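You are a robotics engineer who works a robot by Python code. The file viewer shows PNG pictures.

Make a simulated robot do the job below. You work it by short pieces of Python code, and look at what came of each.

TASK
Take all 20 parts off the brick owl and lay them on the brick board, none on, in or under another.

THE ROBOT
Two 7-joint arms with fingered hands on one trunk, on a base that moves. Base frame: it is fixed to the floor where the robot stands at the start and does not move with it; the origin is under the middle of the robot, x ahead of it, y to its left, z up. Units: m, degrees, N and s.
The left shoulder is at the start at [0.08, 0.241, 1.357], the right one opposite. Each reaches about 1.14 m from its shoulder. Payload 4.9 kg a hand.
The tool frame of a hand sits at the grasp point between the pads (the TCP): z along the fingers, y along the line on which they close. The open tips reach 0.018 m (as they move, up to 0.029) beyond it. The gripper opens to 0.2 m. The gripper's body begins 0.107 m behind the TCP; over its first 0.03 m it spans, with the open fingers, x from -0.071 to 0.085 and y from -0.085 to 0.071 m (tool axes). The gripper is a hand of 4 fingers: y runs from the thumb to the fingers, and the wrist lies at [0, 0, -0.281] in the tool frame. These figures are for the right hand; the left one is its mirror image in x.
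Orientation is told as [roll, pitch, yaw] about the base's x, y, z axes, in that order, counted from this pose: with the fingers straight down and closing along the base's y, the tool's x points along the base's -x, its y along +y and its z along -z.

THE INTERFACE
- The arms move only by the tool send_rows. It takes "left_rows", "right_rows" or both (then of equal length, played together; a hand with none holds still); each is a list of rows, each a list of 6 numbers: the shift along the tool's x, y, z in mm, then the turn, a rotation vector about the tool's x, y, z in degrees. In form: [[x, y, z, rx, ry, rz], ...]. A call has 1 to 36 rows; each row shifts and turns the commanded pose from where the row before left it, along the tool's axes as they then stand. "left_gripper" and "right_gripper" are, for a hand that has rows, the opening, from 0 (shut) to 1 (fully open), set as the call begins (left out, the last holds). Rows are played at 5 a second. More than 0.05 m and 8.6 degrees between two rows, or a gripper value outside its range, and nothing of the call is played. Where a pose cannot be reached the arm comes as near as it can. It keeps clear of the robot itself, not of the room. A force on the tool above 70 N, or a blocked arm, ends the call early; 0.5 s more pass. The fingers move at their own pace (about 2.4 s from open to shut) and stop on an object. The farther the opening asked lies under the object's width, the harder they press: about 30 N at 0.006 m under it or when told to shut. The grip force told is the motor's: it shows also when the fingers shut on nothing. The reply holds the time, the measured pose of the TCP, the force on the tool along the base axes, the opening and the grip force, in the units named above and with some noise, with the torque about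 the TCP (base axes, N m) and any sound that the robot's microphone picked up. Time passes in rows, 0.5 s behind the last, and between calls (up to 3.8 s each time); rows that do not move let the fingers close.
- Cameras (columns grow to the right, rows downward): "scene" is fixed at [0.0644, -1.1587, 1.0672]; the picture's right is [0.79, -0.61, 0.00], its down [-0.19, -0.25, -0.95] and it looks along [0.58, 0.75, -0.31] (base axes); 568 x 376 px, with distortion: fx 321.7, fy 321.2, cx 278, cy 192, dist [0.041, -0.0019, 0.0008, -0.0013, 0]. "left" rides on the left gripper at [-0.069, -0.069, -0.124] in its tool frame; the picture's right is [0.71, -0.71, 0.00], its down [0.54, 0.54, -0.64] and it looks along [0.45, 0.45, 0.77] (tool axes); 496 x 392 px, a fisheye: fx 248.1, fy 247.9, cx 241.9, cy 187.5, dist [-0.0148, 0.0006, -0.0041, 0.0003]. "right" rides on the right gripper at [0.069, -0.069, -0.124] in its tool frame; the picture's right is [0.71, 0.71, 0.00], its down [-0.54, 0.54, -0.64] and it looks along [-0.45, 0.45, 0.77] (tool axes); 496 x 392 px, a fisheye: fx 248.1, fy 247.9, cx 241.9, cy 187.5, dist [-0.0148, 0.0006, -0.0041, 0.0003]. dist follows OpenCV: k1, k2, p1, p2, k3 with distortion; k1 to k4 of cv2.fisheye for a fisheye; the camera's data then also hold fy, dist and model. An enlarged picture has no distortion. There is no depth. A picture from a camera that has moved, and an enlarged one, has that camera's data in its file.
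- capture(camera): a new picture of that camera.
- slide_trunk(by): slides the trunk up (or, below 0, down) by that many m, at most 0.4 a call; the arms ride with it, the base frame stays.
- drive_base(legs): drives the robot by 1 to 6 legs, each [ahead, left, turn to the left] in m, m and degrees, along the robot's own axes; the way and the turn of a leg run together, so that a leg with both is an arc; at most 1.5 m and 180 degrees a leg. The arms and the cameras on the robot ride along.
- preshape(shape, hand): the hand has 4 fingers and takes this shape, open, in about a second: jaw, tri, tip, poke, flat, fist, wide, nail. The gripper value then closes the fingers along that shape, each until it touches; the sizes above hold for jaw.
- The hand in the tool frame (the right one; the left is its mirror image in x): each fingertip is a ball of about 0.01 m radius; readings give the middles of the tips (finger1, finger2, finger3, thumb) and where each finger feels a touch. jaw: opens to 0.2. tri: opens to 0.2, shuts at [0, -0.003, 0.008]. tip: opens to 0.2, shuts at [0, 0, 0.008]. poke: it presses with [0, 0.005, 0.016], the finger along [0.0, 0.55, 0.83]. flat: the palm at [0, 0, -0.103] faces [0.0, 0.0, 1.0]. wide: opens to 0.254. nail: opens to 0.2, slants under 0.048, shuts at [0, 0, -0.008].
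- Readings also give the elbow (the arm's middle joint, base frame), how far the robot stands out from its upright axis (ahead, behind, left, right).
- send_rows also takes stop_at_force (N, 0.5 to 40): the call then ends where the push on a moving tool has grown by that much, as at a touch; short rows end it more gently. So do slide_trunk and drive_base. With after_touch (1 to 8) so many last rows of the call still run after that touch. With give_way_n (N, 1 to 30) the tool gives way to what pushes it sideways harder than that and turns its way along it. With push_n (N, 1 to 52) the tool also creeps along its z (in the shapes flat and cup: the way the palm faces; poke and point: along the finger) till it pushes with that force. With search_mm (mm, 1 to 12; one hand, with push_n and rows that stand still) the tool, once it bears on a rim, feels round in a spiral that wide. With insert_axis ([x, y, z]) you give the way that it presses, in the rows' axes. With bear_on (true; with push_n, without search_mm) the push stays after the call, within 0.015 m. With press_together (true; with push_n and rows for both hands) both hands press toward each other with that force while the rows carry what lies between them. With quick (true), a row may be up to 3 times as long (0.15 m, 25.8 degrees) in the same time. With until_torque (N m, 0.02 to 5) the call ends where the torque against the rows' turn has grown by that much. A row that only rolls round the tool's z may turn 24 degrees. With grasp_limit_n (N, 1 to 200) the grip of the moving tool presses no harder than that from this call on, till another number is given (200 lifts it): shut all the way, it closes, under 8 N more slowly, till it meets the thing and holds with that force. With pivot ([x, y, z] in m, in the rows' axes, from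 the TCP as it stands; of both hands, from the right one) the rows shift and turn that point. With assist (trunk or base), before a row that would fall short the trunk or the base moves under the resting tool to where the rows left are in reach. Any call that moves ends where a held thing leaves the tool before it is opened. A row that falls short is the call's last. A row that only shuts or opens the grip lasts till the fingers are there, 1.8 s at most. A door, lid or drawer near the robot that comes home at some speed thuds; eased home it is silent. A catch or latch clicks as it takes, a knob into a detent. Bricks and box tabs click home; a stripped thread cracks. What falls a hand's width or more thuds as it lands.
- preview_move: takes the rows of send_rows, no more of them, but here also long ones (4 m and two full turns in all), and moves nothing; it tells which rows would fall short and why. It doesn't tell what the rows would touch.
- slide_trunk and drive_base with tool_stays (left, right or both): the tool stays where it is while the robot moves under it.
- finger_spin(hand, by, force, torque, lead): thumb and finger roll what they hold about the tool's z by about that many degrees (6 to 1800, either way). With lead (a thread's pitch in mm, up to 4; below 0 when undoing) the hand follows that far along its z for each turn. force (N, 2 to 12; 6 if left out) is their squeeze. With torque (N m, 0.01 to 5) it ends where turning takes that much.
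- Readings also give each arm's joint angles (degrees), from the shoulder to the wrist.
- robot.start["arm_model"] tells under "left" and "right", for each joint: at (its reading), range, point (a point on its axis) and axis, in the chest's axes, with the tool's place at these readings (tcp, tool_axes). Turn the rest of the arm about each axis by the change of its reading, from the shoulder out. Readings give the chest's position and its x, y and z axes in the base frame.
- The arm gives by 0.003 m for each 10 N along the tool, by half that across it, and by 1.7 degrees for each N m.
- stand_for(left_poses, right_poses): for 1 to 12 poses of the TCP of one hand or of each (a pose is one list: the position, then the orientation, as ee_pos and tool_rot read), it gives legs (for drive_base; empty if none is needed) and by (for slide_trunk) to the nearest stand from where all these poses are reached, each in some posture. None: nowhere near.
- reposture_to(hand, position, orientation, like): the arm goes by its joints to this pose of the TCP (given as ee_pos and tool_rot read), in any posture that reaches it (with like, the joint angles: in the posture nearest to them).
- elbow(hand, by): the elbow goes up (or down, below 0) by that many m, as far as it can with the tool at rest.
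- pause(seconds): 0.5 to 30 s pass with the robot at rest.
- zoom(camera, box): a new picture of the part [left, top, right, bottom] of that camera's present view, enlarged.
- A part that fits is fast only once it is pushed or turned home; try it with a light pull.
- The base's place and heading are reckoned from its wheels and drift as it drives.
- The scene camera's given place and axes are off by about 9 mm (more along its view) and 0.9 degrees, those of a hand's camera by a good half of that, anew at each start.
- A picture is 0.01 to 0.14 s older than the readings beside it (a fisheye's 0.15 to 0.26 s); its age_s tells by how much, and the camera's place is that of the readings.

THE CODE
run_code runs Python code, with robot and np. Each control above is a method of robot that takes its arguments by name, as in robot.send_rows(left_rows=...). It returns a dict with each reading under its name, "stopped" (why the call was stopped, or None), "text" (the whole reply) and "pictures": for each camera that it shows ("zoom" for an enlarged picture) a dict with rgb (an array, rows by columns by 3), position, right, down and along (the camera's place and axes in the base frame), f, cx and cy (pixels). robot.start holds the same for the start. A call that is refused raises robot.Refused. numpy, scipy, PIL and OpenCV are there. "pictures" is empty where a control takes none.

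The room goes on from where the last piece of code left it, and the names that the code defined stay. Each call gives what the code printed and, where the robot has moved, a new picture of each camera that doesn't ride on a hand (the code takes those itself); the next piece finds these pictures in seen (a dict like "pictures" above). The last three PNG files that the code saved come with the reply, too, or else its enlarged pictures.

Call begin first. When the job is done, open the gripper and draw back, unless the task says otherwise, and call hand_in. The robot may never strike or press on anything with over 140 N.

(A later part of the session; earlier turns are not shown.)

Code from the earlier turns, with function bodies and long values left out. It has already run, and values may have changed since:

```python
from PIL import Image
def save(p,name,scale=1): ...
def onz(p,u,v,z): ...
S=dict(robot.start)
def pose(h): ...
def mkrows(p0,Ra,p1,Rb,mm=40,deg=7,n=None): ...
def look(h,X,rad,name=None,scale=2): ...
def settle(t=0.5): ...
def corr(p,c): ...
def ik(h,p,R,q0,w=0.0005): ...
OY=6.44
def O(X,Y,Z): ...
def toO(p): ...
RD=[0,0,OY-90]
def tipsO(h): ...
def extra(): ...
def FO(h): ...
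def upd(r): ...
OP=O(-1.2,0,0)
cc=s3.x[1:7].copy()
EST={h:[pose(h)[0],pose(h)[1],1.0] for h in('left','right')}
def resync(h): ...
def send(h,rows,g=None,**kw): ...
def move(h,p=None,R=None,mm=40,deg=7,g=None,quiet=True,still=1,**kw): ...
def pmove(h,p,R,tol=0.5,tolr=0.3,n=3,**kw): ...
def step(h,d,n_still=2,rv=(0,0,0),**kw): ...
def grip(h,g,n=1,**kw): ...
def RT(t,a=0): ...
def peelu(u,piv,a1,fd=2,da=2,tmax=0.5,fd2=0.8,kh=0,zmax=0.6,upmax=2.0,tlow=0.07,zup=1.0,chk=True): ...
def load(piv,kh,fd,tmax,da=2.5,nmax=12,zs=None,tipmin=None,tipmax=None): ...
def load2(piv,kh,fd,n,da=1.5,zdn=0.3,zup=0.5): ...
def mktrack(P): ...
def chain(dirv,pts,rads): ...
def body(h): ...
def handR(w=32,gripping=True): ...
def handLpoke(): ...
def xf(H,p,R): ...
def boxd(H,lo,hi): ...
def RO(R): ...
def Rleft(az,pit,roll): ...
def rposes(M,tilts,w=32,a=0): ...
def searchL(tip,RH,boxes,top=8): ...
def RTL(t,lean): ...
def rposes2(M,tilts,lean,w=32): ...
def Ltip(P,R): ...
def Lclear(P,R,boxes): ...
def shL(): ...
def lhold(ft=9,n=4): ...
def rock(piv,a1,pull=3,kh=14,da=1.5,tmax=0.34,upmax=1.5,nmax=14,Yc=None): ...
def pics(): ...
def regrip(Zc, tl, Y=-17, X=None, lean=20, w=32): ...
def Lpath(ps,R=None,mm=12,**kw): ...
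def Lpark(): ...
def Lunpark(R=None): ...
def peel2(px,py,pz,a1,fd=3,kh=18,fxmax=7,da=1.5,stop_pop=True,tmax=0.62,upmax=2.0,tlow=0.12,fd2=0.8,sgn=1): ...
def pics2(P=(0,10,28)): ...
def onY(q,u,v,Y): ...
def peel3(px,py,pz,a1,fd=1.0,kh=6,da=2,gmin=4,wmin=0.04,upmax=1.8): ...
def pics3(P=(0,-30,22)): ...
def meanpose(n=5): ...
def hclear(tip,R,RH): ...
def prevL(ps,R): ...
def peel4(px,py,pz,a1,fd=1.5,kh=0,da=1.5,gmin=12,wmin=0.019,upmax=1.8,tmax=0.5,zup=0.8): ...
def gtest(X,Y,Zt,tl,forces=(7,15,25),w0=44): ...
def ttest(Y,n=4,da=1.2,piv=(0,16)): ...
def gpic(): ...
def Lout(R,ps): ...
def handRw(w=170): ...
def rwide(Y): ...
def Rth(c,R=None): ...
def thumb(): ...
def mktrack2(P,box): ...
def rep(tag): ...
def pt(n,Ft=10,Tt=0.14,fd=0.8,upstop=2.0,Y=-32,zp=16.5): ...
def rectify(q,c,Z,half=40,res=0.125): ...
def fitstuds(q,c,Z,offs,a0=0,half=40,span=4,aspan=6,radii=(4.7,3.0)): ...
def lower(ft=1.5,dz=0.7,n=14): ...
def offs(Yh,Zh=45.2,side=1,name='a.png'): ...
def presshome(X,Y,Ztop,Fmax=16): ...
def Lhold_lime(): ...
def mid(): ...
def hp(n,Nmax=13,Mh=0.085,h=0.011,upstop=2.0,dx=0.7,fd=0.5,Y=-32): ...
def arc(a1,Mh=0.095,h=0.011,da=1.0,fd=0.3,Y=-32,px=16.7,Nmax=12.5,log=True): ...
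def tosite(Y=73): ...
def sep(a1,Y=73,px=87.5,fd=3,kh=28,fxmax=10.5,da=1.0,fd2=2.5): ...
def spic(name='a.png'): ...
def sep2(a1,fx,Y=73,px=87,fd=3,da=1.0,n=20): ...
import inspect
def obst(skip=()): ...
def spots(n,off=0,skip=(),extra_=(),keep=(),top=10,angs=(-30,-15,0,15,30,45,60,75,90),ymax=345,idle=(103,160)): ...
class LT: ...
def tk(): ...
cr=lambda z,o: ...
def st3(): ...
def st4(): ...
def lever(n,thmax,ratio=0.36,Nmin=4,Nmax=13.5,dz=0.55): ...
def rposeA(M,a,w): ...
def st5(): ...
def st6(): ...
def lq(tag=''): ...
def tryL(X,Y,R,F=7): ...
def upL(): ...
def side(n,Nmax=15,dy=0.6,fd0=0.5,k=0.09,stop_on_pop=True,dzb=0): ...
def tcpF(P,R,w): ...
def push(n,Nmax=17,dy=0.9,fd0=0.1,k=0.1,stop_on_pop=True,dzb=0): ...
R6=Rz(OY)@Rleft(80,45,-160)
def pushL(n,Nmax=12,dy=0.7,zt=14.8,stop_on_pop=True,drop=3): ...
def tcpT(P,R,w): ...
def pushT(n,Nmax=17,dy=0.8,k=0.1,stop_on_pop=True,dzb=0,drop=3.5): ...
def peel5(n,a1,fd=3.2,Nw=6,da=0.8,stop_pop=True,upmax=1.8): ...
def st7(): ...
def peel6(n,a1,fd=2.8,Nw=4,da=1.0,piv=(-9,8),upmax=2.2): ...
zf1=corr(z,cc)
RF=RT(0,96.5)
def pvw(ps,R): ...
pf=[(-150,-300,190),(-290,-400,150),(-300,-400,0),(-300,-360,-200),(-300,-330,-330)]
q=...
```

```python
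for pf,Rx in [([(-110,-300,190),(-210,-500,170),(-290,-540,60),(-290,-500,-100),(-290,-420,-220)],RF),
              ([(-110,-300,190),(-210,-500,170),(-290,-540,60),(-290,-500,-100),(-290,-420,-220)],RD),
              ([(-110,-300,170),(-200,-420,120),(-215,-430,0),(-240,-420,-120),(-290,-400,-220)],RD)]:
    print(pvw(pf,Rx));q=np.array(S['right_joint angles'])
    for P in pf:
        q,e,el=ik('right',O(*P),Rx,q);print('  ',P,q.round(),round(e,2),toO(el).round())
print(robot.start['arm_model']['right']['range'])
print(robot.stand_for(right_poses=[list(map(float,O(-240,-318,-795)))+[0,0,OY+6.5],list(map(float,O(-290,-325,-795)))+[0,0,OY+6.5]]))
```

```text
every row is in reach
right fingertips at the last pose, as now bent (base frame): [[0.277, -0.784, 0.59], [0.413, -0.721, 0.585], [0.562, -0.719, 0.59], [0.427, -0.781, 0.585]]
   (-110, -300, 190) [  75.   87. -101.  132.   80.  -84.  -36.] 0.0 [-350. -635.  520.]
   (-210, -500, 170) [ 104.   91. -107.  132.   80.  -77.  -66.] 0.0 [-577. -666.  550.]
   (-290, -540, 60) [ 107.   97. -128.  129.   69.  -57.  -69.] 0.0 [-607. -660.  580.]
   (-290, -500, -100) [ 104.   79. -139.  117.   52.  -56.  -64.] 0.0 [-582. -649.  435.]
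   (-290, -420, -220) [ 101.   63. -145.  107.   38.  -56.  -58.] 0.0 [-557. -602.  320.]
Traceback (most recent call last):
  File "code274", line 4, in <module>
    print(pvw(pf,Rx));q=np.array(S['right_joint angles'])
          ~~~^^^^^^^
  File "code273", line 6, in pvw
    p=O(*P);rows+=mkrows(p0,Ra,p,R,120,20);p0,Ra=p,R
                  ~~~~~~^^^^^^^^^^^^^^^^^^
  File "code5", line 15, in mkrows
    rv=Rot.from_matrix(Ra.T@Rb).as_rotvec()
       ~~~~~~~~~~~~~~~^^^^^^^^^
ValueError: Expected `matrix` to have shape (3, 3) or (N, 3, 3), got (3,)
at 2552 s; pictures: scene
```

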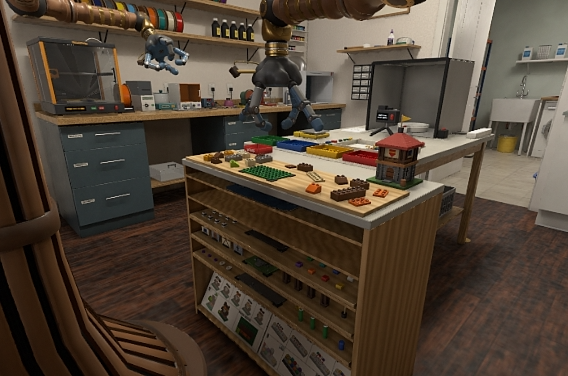

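```python
r=robot.stand_for(right_poses=[list(map(float,O(-240,-318,-795)))+[0,0,OY+6.5],list(map(float,O(-290,-325,-795)))+[0,0,OY+6.5]]);print(r['text'][:200])
pf=[(-110,-300,190),(-210,-500,170),(-290,-540,60),(-290,-500,-100),(-290,-420,-220)]
for P in pf:
    r=move('right',O(*P),RF,mm=25,still=1);print(P,S['right_joint angles'],toO(S['right_elbow']).round(),toO(pose('right')[0]).round(),extra())
    if r['stopped'] or toO(S['right_elbow'])[0]>-200: break
p=robot.capture(camera='right')['pictures']['right'];save(p,'c.png',1.8)
print(S['trunk travel left (down, up)'])
```

```text
legs: [[0.075, 0.0, 0.0]]
by: -0.3
(-110, -300, 190) [76.2, 89.7, -102.4, 134.8, 80.6, -81.2, -35.3] [-353. -632.  542.] [-108. -300.  188.] []
(-210, -500, 170) [106.0, 92.8, -108.8, 133.0, 78.8, -74.0, -66.4] [-584. -657.  574.] [-211. -499.  167.] []
(-290, -540, 60) [104.8, 100.8, -133.7, 128.8, 68.4, -49.4, -67.4] [-585. -654.  621.] [-290. -541.   58.] []
(-290, -500, -100) [101.1, 81.7, -143.3, 116.9, 49.9, -49.6, -59.8] [-559. -647.  469.] [-291. -500. -102.] []
(-290, -420, -220) [100.2, 64.9, -147.2, 107.1, 37.3, -52.6, -55.2] [-547. -600.  337.] [-291. -420. -221.] []
[-0.375, 0.465]
at 2562 s; pictures: scene, c.png
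```

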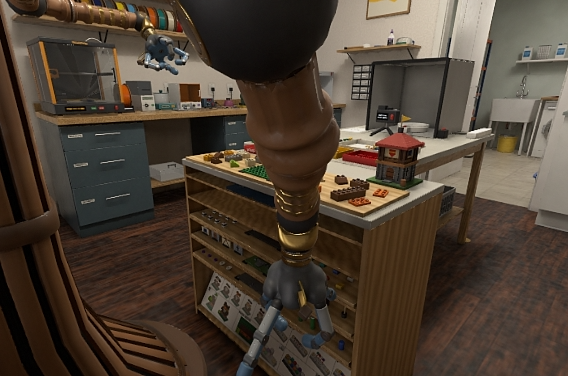

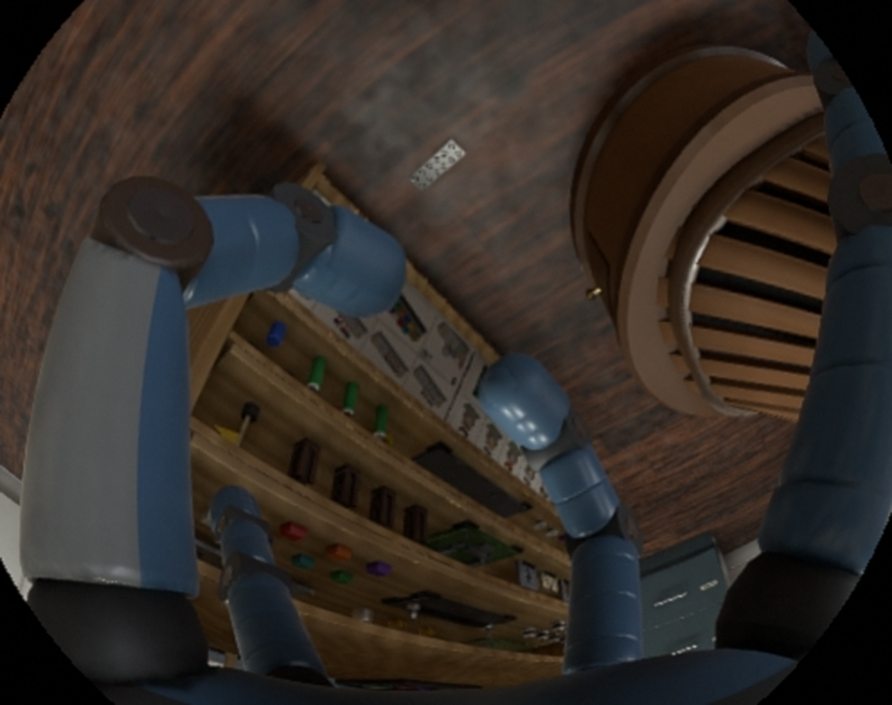

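```python
print(pvw([(-290,-360,-320),(-290,-325,-390),(-240,-318,-400),(-240,-318,-432),(-300,-325,-430)],RF))
q=np.array(S['right_joint angles'])
for P in [(-290,-360,-320),(-290,-325,-390),(-240,-318,-428)]:
    q,e,el=ik('right',O(*P),RF,q);print('  ',P,q.round(),round(e,2),toO(el).round())
print(toO(pose('left')[0]),tipsO('left'),toO(S['left_elbow']))
```

```text
every row is in reach
right fingertips at the last pose, as now bent (base frame): [[0.257, -0.691, 0.382], [0.393, -0.629, 0.376], [0.542, -0.627, 0.381], [0.406, -0.689, 0.376]]
   (-290, -360, -320) [ 101.   49. -147.   92.   31.  -54.  -59.] 0.0 [-549. -533.  235.]
   (-290, -325, -390) [  99.   40. -147.   80.   28.  -49.  -60.] 0.0 [-532. -480.  190.]
   (-240, -318, -428) [  90.   33. -137.   66.   32.  -46.  -66.] 0.0 [-485. -438.  166.]
[ -0.2861 585.9642 337.5   ] [[-37.8, 615.6, 356.0], [-12.9, 588.0, 387.5], [28.0, 610.0, 373.5], [0.5, 580.0, 331.7]] [-450.2309  711.6242  535.3   ]
at 2562 s; pictures: scene
```

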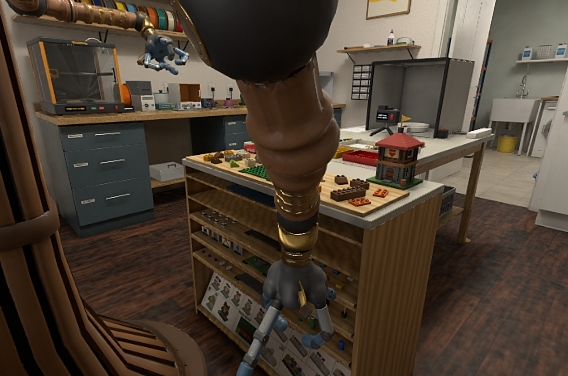

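```python
r=upd(robot.slide_trunk(by=-0.36,tool_stays='left'));print(r['stopped'],extra(),S['trunk travel left (down, up)'])
resync('right');resync('left');print(toO(pose('right')[0]),toO(pose('left')[0]),toO(S['left_elbow']),toO(S['right_elbow']),S['robot x, y, heading'])
p=robot.capture(camera='right')['pictures']['right'];save(p,'c.png',1.8)
```

```text
None [] [-0.015, 0.825]
[-289.5138 -419.7414 -579.    ] [  0.4752 585.5764 336.3   ] [-403.956   669.5685  366.3   ] [-545.7757 -600.2373  -20.9   ] [0.0622, -0.342, 8.0]
at 2568 s; pictures: scene, c.png
```

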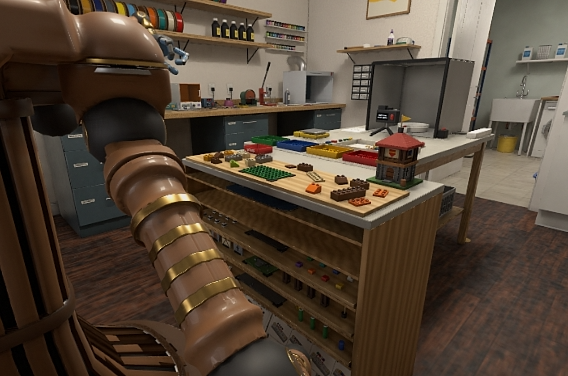

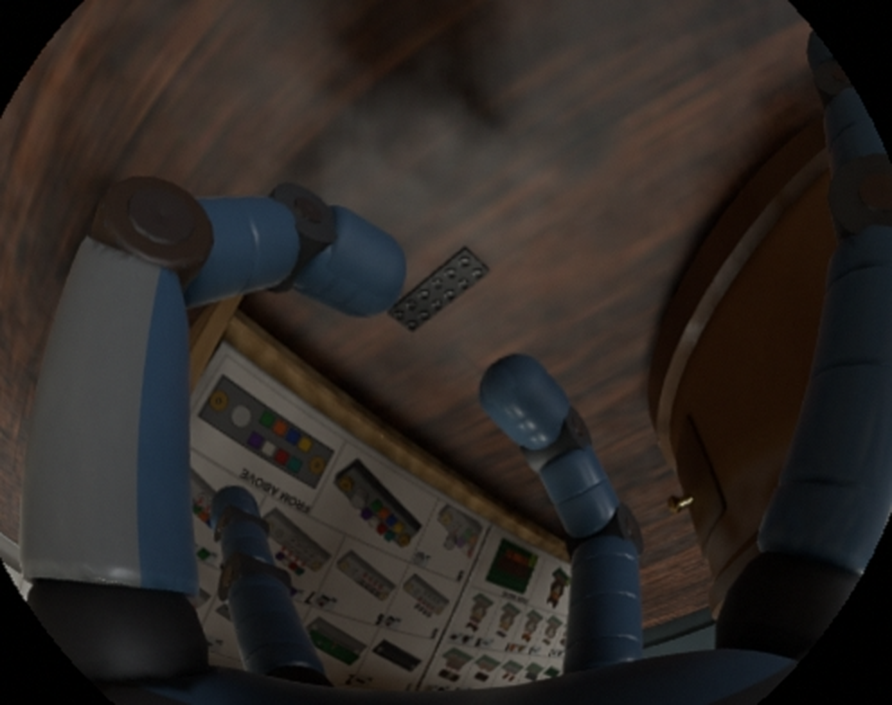

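```python
ZF=-OP[2]*1000;S26=[(x,y) for x in(-8,8) for y in(-40,-24,-8,8,24,40)]
def plate(c0,a0=96.5,Zs=(10,12,14),name='b.png',span=7):
    q=corr(look('right',O(c0[0],c0[1],ZF+10),0.075),cc);out=[]
    for Z in Zs:
        pg,im=fitstuds(q,c0,ZF+Z,S26,a0=a0,half=60,span=span);out.append(pg);print(Z,pg)
    Image.fromarray(np.clip((im/255.)**0.6*255,0,255).astype(np.uint8)).save(name);return out
r=move('right',O(-290,-350,-680),RF,mm=15,still=2);pmove('right',O(-285,-345,-700),RF,n=2,mm=10);print(extra(),S['right_joint angles'])
o1=plate((-203.5,-314.5))
pmove('right',O(-270,-300,-720),RF,n=2,mm=10)
o2=plate((-203.5,-314.5))
p=robot.capture(camera='right')['pictures']['right'];save(p,'c.png',1.8)
zc=corr(look('right',O(-70,-300,ZF+20),0.12,'a.png',1.5),cc)
```

```text
[] [105.6, 44.7, -146.9, 89.7, 28.0, -53.3, -62.6]
10 [-204.58 -315.08   96.12]
12 [-205.99 -316.14   96.18]
14 [-207.61 -317.17   96.32]
10 [-202.9  -315.53   96.3 ]
12 [-204.55 -316.2    96.31]
14 [-206.16 -316.9    96.4 ]
at 2575 s; pictures: scene, b.png, c.png, a.png
```

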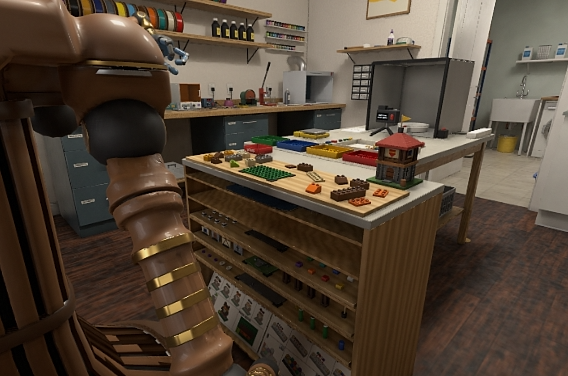

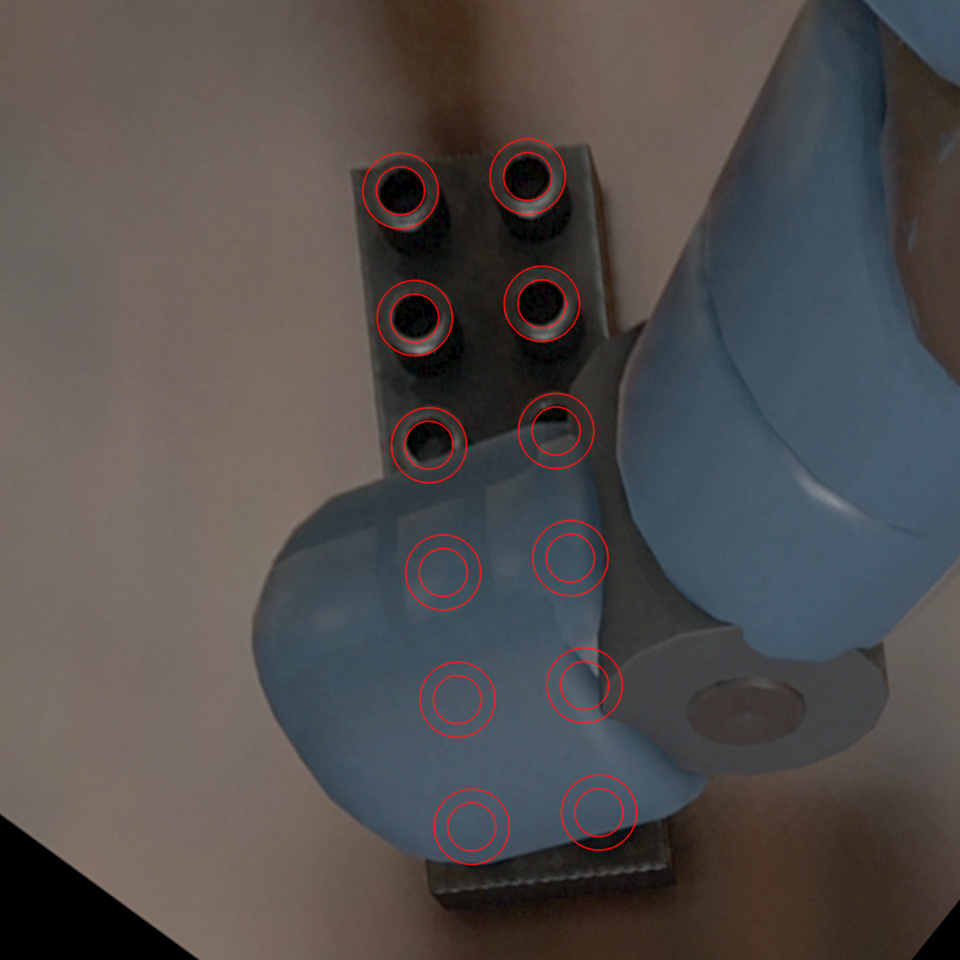

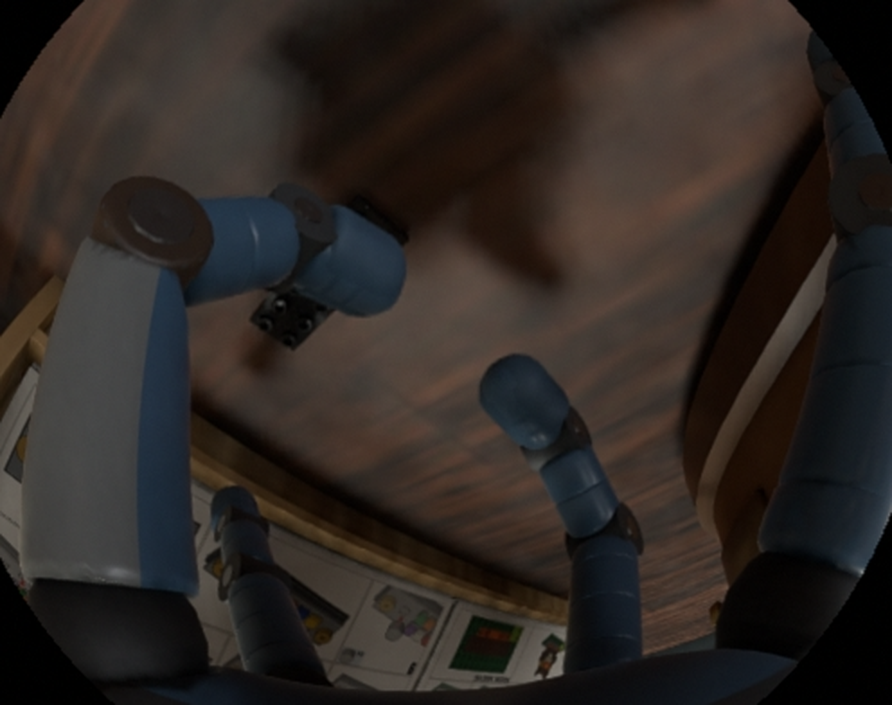

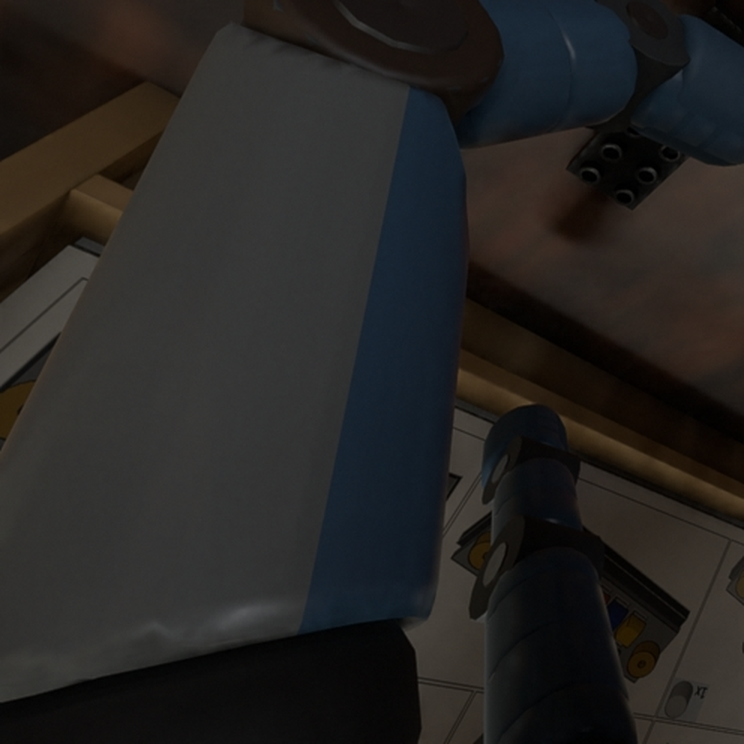

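```python
print([toO(onz(zc,u/1.5,v/1.5,0)).round() for u,v in[(470,262),(744,412)]])
ang=96.3;RF=RT(0,ang);ux=np.array([np.cos(np.radians(ang-90)),np.sin(np.radians(ang-90))]);PC=np.array([-204.2,-315.8]);G=PC-34*ux
move('right',O(G[0]-25,G[1]-3,ZF+45),RF,mm=8,still=1,g=43/200)
r=move('right',O(G[0],G[1],ZF+28),RF,mm=3,stop_at_force=3,still=1);pmove('right',O(G[0],G[1],ZF+24),RF,n=3,tol=0.4,mm=3);st6();print(tipsO('right'))
o=plate(tuple(PC),Zs=(10.5,),span=4,name='a.png')
p=robot.capture(camera='right')['pictures']['right'];save(p,'c.png',1.8)
```

```text
[array([ -66., -319., -798.]), array([ -71., -135., -798.])]
F [-0.1 -0.2  0.5] T [-0.02 -0.02 -0.01] thumb [-233.6, -351.9, -765.4] touch [] L [-0.1 -0.1  0.3]
[[-383.0, -336.3, -758.9], [-241.0, -290.2, -765.4], [-91.7, -304.6, -760.4], [-233.6, -351.9, -765.4]]
10.5 [-202.74 -315.65   96.2 ]
at 2580 s; pictures: scene, a.png, c.png
```

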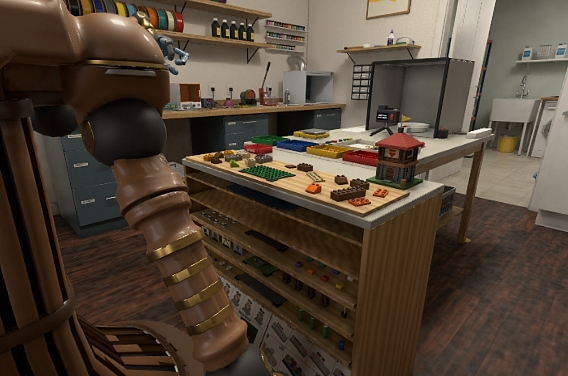

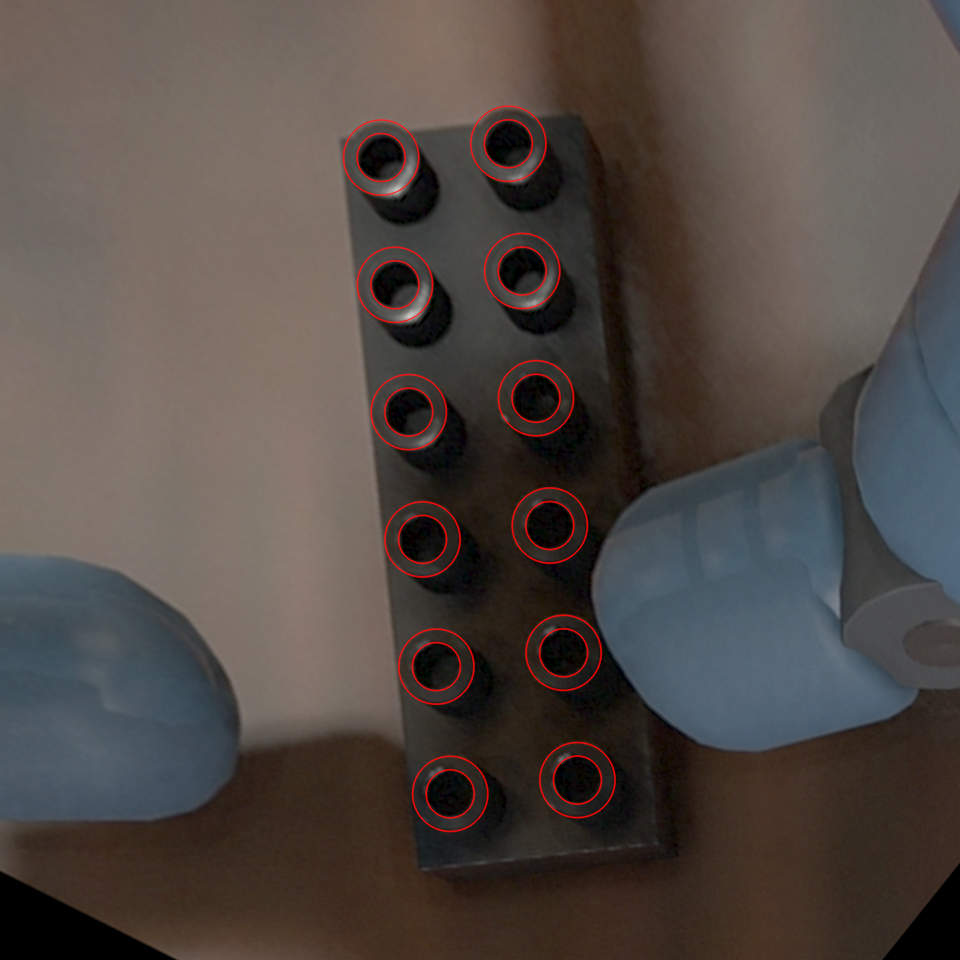

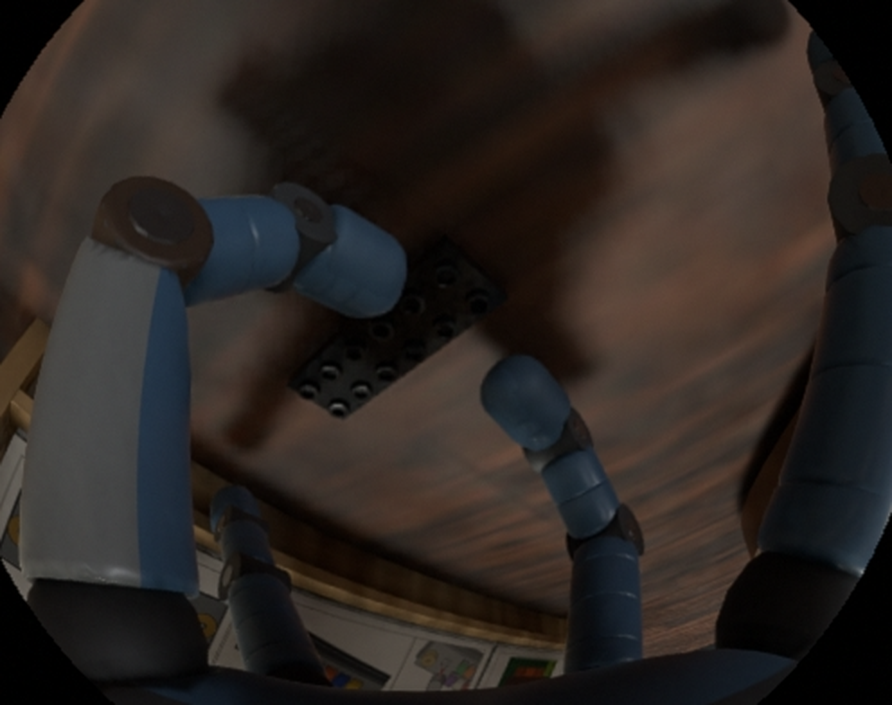

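```python
r=move('right',O(G[0],G[1],ZF+8),RF,mm=3,stop_at_force=2,still=0);st6()
if not r['stopped']: r=move('right',O(G[0],G[1],ZF-3),RF,mm=1.0,stop_at_force=2,still=0)
st6();print('z',pose('right')[0][2],tipsO('right'))
if pose('right')[0][2]<0.007:
    send('right',[[0]*6]*3,push_n=3);st6();print('z',pose('right')[0][2])
    send('right',[[0]*6]*5,g=0,grasp_limit_n=5,push_n=3);rep('shut');print(S['right_fingertips'],'z',pose('right')[0][2])
zr=look('right',O(G[0]+10,G[1],ZF+8),0.06,'c.png',1.5)
```

```text
F [ 0.  -0.7  0. ] T [-0.01  0.01  0.  ] thumb [-234.2, -350.2, -781.6] touch [] L [ 0.4 -0.2 -0.1]
F [ 0.  -0.8  0.4] T [ 0.01  0.02 -0.04] thumb [-233.7, -350.3, -787.7] touch [] L [-0.2  0.1  0.2] stopped in row 9 (right hand): the force on the tool changed by as much as was asked; the commanded pose now lies on the row's line, as far along as the tool got
z 0.0019 [[-383.1, -334.7, -781.3], [-241.0, -288.5, -787.9], [-91.7, -302.9, -782.8], [-233.7, -350.3, -787.7]]
F [-0.5 -0.5  2.2] T [-0.03  0.    0.  ] thumb [-233.5, -350.4, -788.2] touch [(1, [-240.1, -291.0, -797.1]), (3, [-234.1, -349.8, -797.4])] L [-0.1 -0.2  0.5]
z 0.0014
shut Z -796.1 w 0.029 gf 5.1 centres 45.7 [-0.0001, 0.0231, -0.0095] [0.0004, -0.0226, -0.0089] [[0.1379, 0.0002, 0.0008], [-0.0001, 0.0163, -0.0045], [-0.1386, 0.0003, 0.002], [-0.0001, -0.0165, -0.0042]] [-0.2  0.3  2.7] []
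[[0.138, 0.0, -0.0065], [-0.0001, 0.0231, -0.0095], [-0.1378, 0.0001, -0.0063], [0.0004, -0.0226, -0.0089]] z 0.0016
at 2586 s; pictures: scene, c.png
```

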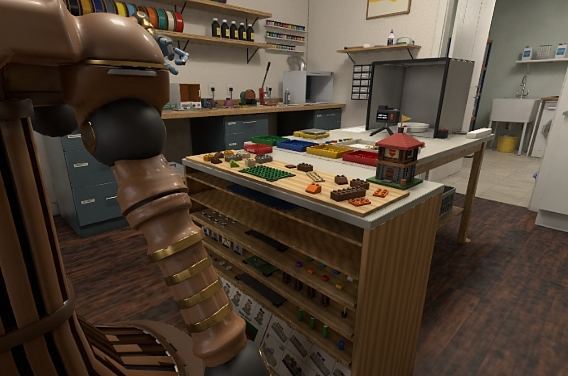

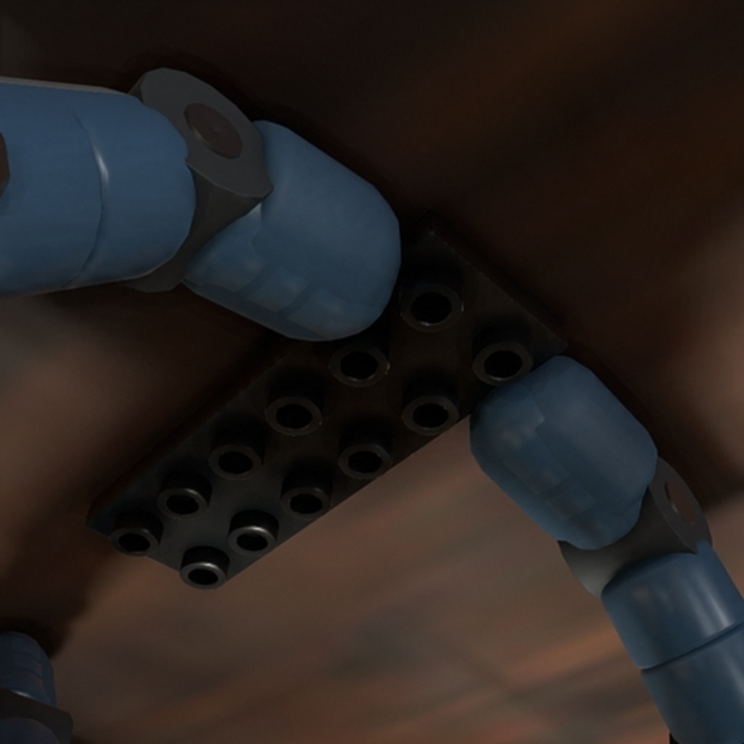

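```python
resync('right')
for i in range(4):
    step('right',[0,0,2.5],1);print(FO('right')[0],S['right_grip_width'],S['right_grasp_force'],S['right_fingertips'],S.get('right_touch'),pose('right')[0][2],extra())
zr=look('right',O(G[0]+10,G[1],ZF+12),0.06,'c.png',1.5)
```

```text
[-0.9 -0.1  5. ] 0.0281 5.1 [[0.1338, -0.0003, -0.0043], [-0.0002, 0.0218, -0.0091], [-0.135, -0.0001, -0.004], [0.0004, -0.0226, -0.0089]] [[0.1333, 0.0, 0.0042], [-0.0003, 0.0164, -0.0002], [-0.1356, 0.0004, 0.0046], [0.0002, -0.0156, 0.0002]] 0.0039 []
[-0.8 -0.   3.8] 0.0262 5.7 [[0.1287, 0.0003, -0.0007], [0.0005, 0.022, -0.0081], [-0.1329, -0.0004, -0.0015], [0.0004, -0.0218, -0.0088]] [[0.1286, 0.0006, 0.007], [-0.0006, 0.0159, -0.0003], [-0.1333, -0.0002, 0.0059], [0.0005, -0.0164, 0.0004]] 0.0074 []
[-1.2  0.   1.9] 0.026 5.2 [[0.1257, -0.0003, 0.001], [0.0005, 0.022, -0.0081], [-0.1317, 0.0007, -0.0018], [0.0004, -0.0218, -0.0088]] [[0.1261, -0.0004, 0.0091], [0.0004, 0.0154, 0.0002], None, [0.0004, -0.0168, 0.0002]] 0.0084 []
[-1.1 -0.8  1.3] 0.026 4.9 [[0.1223, -0.0003, 0.0031], [0.0005, 0.022, -0.0081], [-0.1317, 0.0007, -0.0018], [0.0004, -0.0218, -0.0088]] [[0.1234, 0.0007, 0.0109], [-0.0003, 0.0161, 0.0006], None, [0.0, -0.0155, 0.0003]] 0.0109 []
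at 2589 s; pictures: scene, c.png
```

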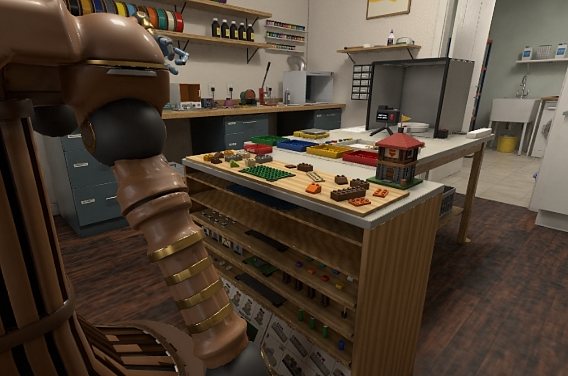

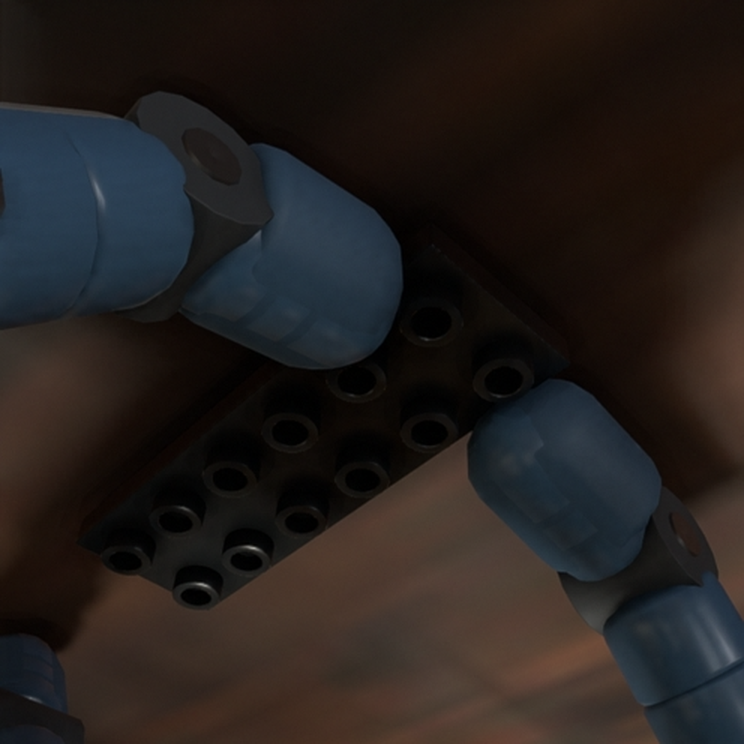

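```python
move('right',O(G[0],G[1],ZF+22),RF,mm=2.5,still=1);rep('up')
G2=G-65*ux
r=move('right',O(G2[0],G2[1],ZF+22),RF,mm=4,still=2);rep('moved');print(S['right_fingertips'],extra())
zr=look('right',O(G2[0]+10,G2[1],ZF+22),0.06,'c.png',1.3)
for i in range(12):
    step('right',[0,0,-1.6],1);z_=pose('right')[0][2];print(round(z_,4),FO('right')[0],S['right_grip_width'],S['right_fingertips'][0],S['right_fingertips'][2])
    if z_<0.0055 or FO('right')[0][2]>14: break
grip('right',43/200,5);print(S['right_grip_width'],FO('right')[0],pose('right')[0][2],extra());resync('right')
move('right',O(G2[0],G2[1],ZF+26),RF,mm=3,still=2)
PC2=G2+34*ux;o=plate(tuple(PC2),Zs=(10.5,),span=6,name='a.png')
```

```text
up Z -777.4 w 0.026 gf 4.5 centres 43.8 [0.0005, 0.022, -0.0081] [0.0004, -0.0218, -0.0088] [[0.0002, 0.0168, -0.0001], [0.0006, -0.0154, -0.0003]] [ 0.3 -0.3 -0.5] []
moved Z -775.9 w 0.026 gf 5.1 centres 43.8 [0.0005, 0.022, -0.0081] [0.0004, -0.0218, -0.0088] [[-0.0002, 0.0162, -0.0004], [0.0002, -0.0165, 0.0001]] [ 0.1  0.3 -0.6] ['right hand out of reach, approached as far as the arm can: row 17 (row 17: joint 1, 3 at its end (1 is at the shoulder); short by 0.005 m and 0.0 degrees)']
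[[0.1214, 0.0, 0.0042], [0.0005, 0.022, -0.0081], [-0.1317, 0.0007, -0.0018], [0.0004, -0.0218, -0.0088]] ['right hand out of reach, approached as far as the arm can: row 17 (row 17: joint 1, 3 at its end (1 is at the shoulder); short by 0.005 m and 0.0 degrees)']
0.0204 [-0.4  0.2  0. ] 0.026 [0.1214, 0.0, 0.0042] [-0.1317, 0.0007, -0.0018]
0.0187 [-0.7 -0.1 -0.5] 0.026 [0.1214, 0.0, 0.0042] [-0.1317, 0.0007, -0.0018]
0.0182 [ 0.7 -0.2 -0.1] 0.026 [0.1214, 0.0, 0.0042] [-0.1317, 0.0007, -0.0018]
0.0162 [ 1.1 -0.2  0.9] 0.026 [0.1214, 0.0, 0.0042] [-0.1317, 0.0007, -0.0018]
0.0143 [-0.1  0.2  0.5] 0.026 [0.1214, 0.0, 0.0042] [-0.1317, 0.0007, -0.0018]
0.013 [0.1 0.2 0. ] 0.026 [0.1214, 0.0, 0.0042] [-0.1317, 0.0007, -0.0018]
0.0116 [-0.1 -1.   0.1] 0.026 [0.1214, 0.0, 0.0042] [-0.1317, 0.0007, -0.0018]
0.01 [0.1 0.1 2.6] 0.026 [0.123, 0.0, 0.0036] [-0.1317, 0.0007, -0.0018]
0.0087 [0.7 0.1 3.9] 0.026 [0.123, 0.0, 0.0036] [-0.1317, 0.0007, -0.0018]
0.0081 [-0.1 -0.6  6.4] 0.026 [0.1238, -0.0003, 0.0029] [-0.1318, -0.0011, -0.0009]
0.0077 [1.1 0.2 8.6] 0.026 [0.1238, -0.0003, 0.0029] [-0.1332, 0.0002, -0.0017]
0.0077 [-0.4  0.3 13.2] 0.026 [0.123, 0.0004, 0.0021] [-0.1332, 0.0002, -0.0017]
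0.043 [-0.1  0.2  0.5] 0.0087 []
resync right [  1.8456  -1.1223 -12.1   ]
10.5 [-263.24 -325.87   96.88]
at 2605 s; pictures: scene, c.png, a.png
```

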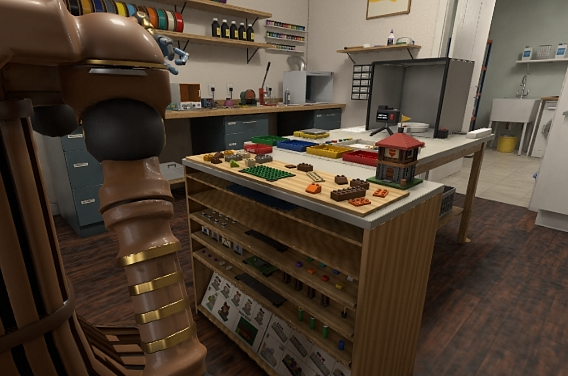

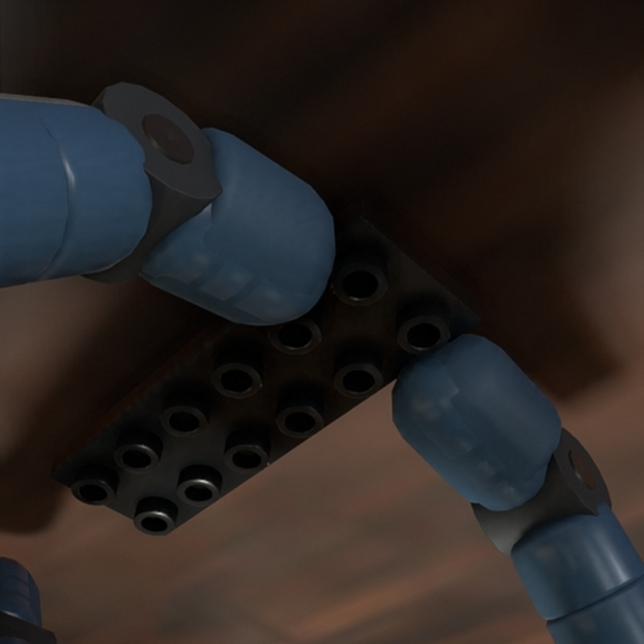

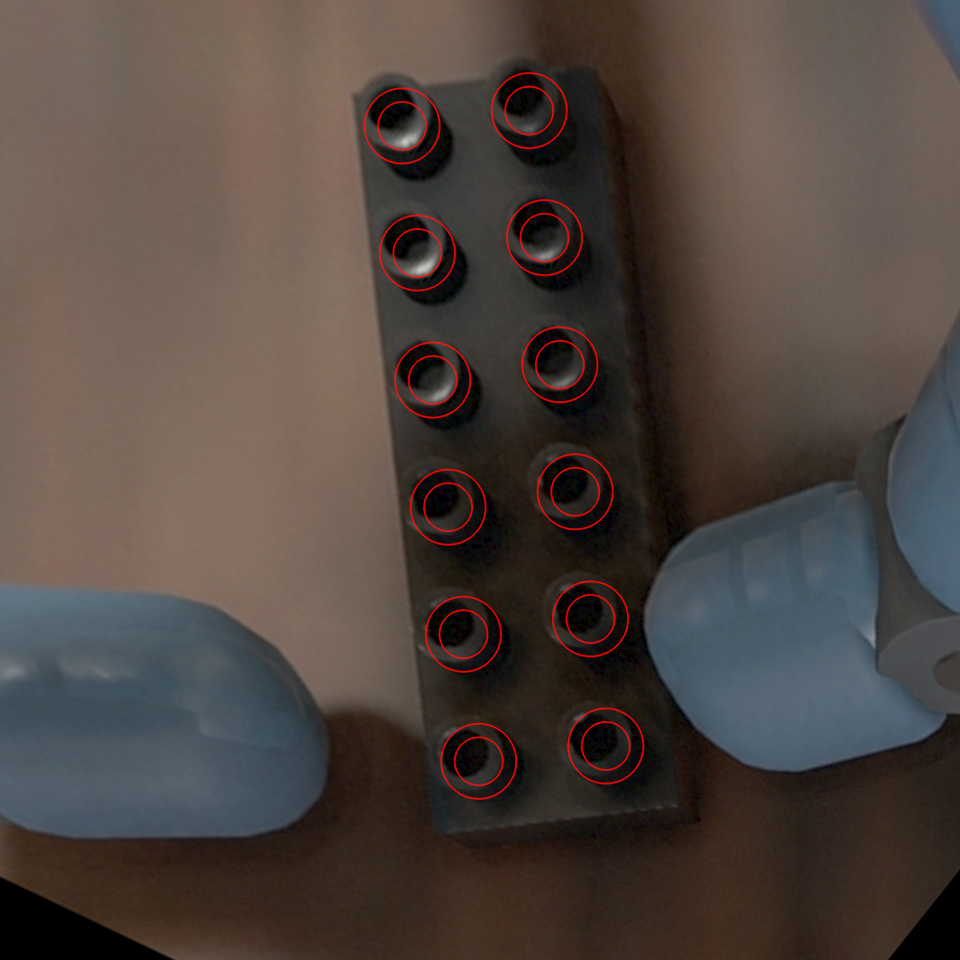

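```python
print(toO(pose('right')[0]),toO(EST['right'][0]))
c_=toO(pose('right')[0]);pmove('right',O(c_[0],c_[1],ZF+24),RF,n=2,mm=3)
PC2=np.array([-262.2,-324.8]);pmove('right',O(PC2[0]-12,PC2[1]-1.3,ZF+24),RF,n=3,mm=4,tol=0.4);print(toO(pose('right')[0]),extra())
o=plate(tuple(PC2),Zs=(10.5,),span=3,name='a.png')
```

```text
[-300.894 -327.986 -783.8  ] [-300.894 -327.986 -783.8  ]
[-273.1943 -325.9802 -773.7   ] []
10.5 [-264.39 -323.96   96.42]
at 2609 s; pictures: scene, a.png
```

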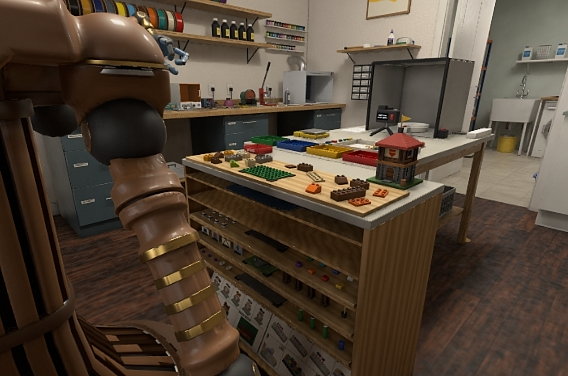

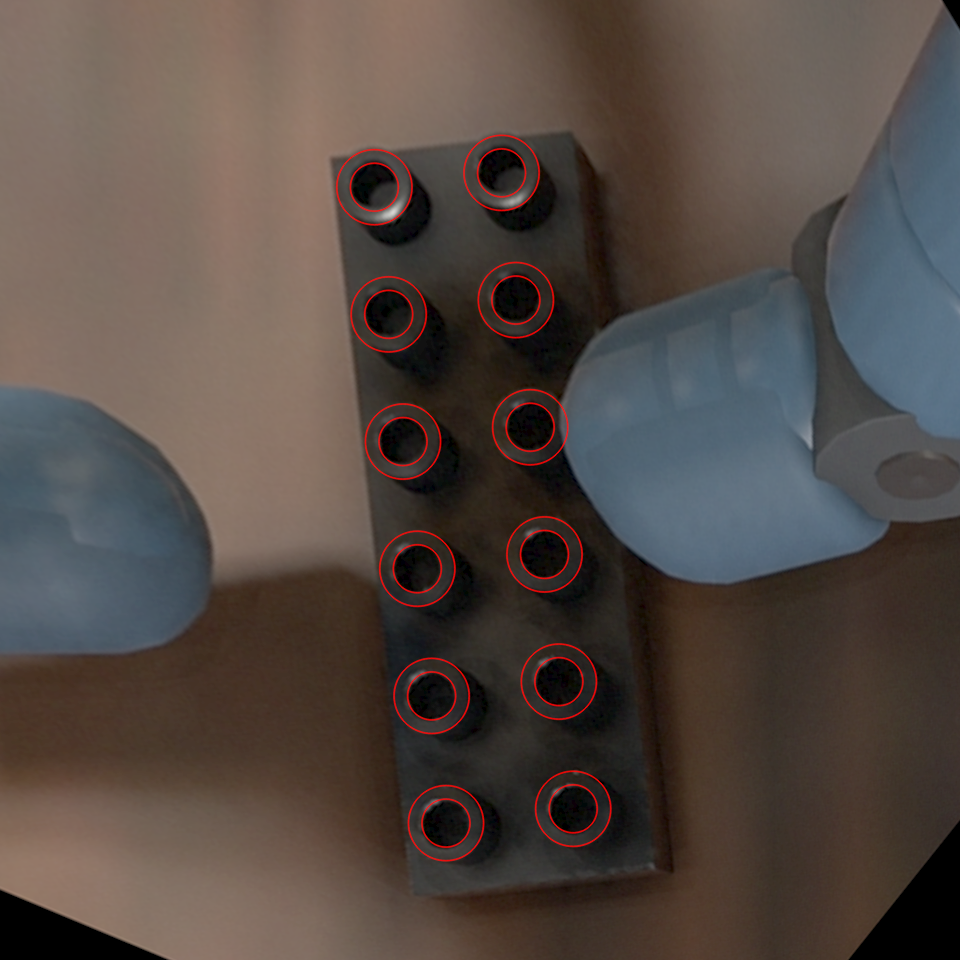

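```python
G=np.array([-264.2,-324.2])
pmove('right',O(G[0],G[1],ZF+22),RF,n=3,tol=0.4,mm=3)
r=move('right',O(G[0],G[1],ZF+8),RF,mm=3,stop_at_force=2,still=0)
if not r['stopped']: r=move('right',O(G[0],G[1],ZF-3),RF,mm=1.0,stop_at_force=2,still=0)
st6();print('z',pose('right')[0][2])
assert pose('right')[0][2]<0.006
send('right',[[0]*6]*3,push_n=3);st6()
send('right',[[0]*6]*5,g=0,grasp_limit_n=5,push_n=3);rep('shut');resync('right')
send('right',[[0,0,-6,0,0,0]]*4+[[0]*6]*3);rep('up');print(S['right_fingertips'],pose('right')[0][2])
for k in range(2): settle(1.0);print(S['right_grip_width'],S['right_grasp_force'],S.get('right_touch'))
zr=look('right',O(G[0],G[1],ZF+25),0.065,'c.png',1.5)
```

```text
F [-0.3 -0.4  3. ] T [0.   0.02 0.  ] thumb [-260.1, -356.2, -788.8] touch [(1, [-266.9, -296.3, -797.8]), (3, [-260.1, -357.0, -796.8])] L [ 0.6  0.5 -0.5] stopped in row 10 (right hand): the force on the tool changed by as much as was asked; the commanded pose now lies on the row's line, as far along as the tool got
z 0.0012
F [ 0.1 -0.4  2.6] T [-0.03 -0.03  0.  ] thumb [-260.1, -356.0, -788.8] touch [(1, [-266.6, -296.0, -798.1]), (3, [-259.9, -356.4, -797.7])] L [ 0.2 -0.1 -0.5]
shut Z -796.0 w 0.0276 gf 4.6 centres 46.2 [0.0001, 0.023, -0.0095] [-0.0001, -0.0232, -0.0076] [[0.1382, 0.0, 0.0016], [0.0002, 0.0168, -0.0045], [-0.1379, -0.0001, 0.0018], [0.0, -0.0156, -0.0037]] [-0.3  0.5  2.8] []
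up Z -772.6 w 0.0265 gf 5.0 centres 44.5 [0.0007, 0.0227, -0.0096] [0.0003, -0.0218, -0.0082] [[0.0007, 0.0152, 0.0], [0.0002, -0.0159, -0.0002]] [-0.4 -0.1  0.3] []
[[0.121, -0.0003, 0.0041], [0.0007, 0.0227, -0.0096], [-0.1223, -0.0002, 0.0041], [0.0003, -0.0218, -0.0082]] 0.0251
0.0265 5.5 [None, [0.0002, 0.0164, 0.0], None, [-0.001, -0.0163, -0.0007]]
0.0265 5.1 [None, [-0.0002, 0.0156, -0.0001], None, [-0.0003, -0.016, 0.0]]
at 2621 s; pictures: scene, c.png
```

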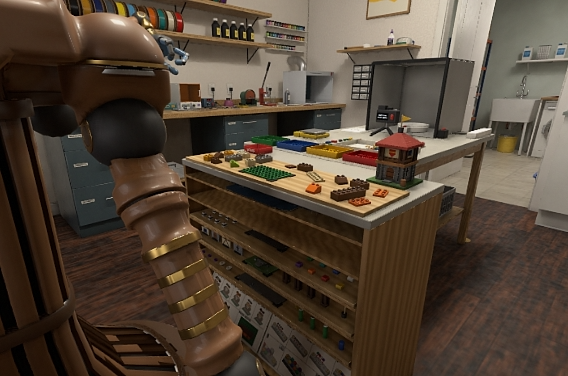

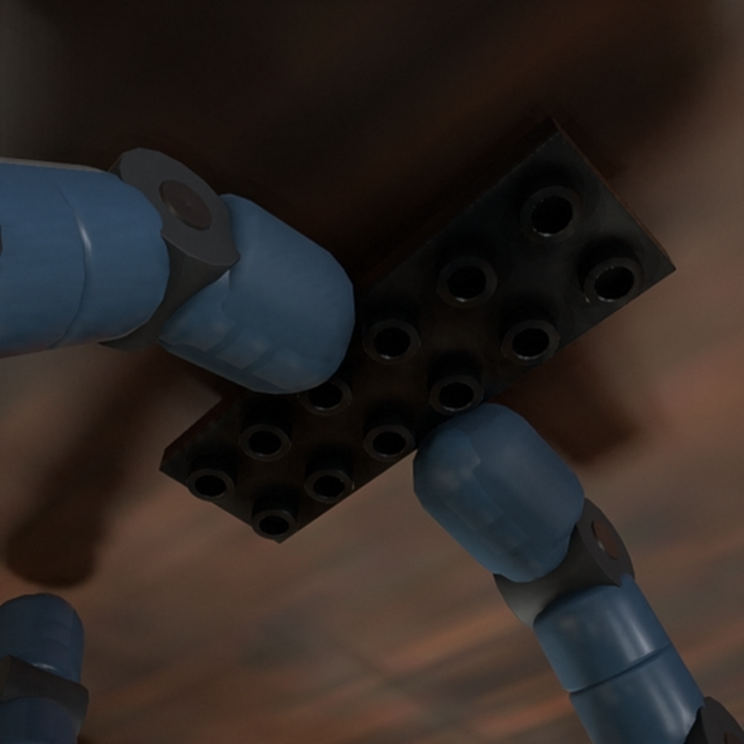

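```python
def inhand():
    z=robot.zoom(camera='right',box=[150,90,340,280])['pictures']['zoom'];return z
za=inhand()
send('right',[[0,0,-30,0,0,0],[0,0,-30,0,0,0],[0]*6,[0,0,30,0,0,0],[0,0,30,0,0,0],[0]*6,[0,25,-20,0,0,0],[0,-25,0,0,0,0],[0,-25,0,0,0,0],[0,25,20,0,0,0]]+[[0]*6]*3);rep('shaken')
settle(6.0);rep('waited')
zb=inhand()
a=np.hstack([za['rgb'],zb['rgb']]);Image.fromarray(np.clip((a/255.)**0.55*255,0,255).astype(np.uint8)).resize((1488,744)).save('a.png')
```

```text
shaken Z -772.0 w 0.0267 gf 4.9 centres 43.0 [-0.0009, 0.0212, -0.0077] [0.0003, -0.0218, -0.0082] [[0.0002, 0.0156, -0.0006], [0.0004, -0.0156, 0.0001]] [-0.   0.6 -0.3] []
waited Z -771.9 w 0.0259 gf 4.6 centres 45.1 [0.0001, 0.0237, -0.0074] [0.0011, -0.0214, -0.0088] [[0.0023, 0.017, 0.0011], [-0.0043, -0.015, -0.0001]] [ 0.1  0.  -0.1] []
at 2630 s; pictures: scene, a.png
```

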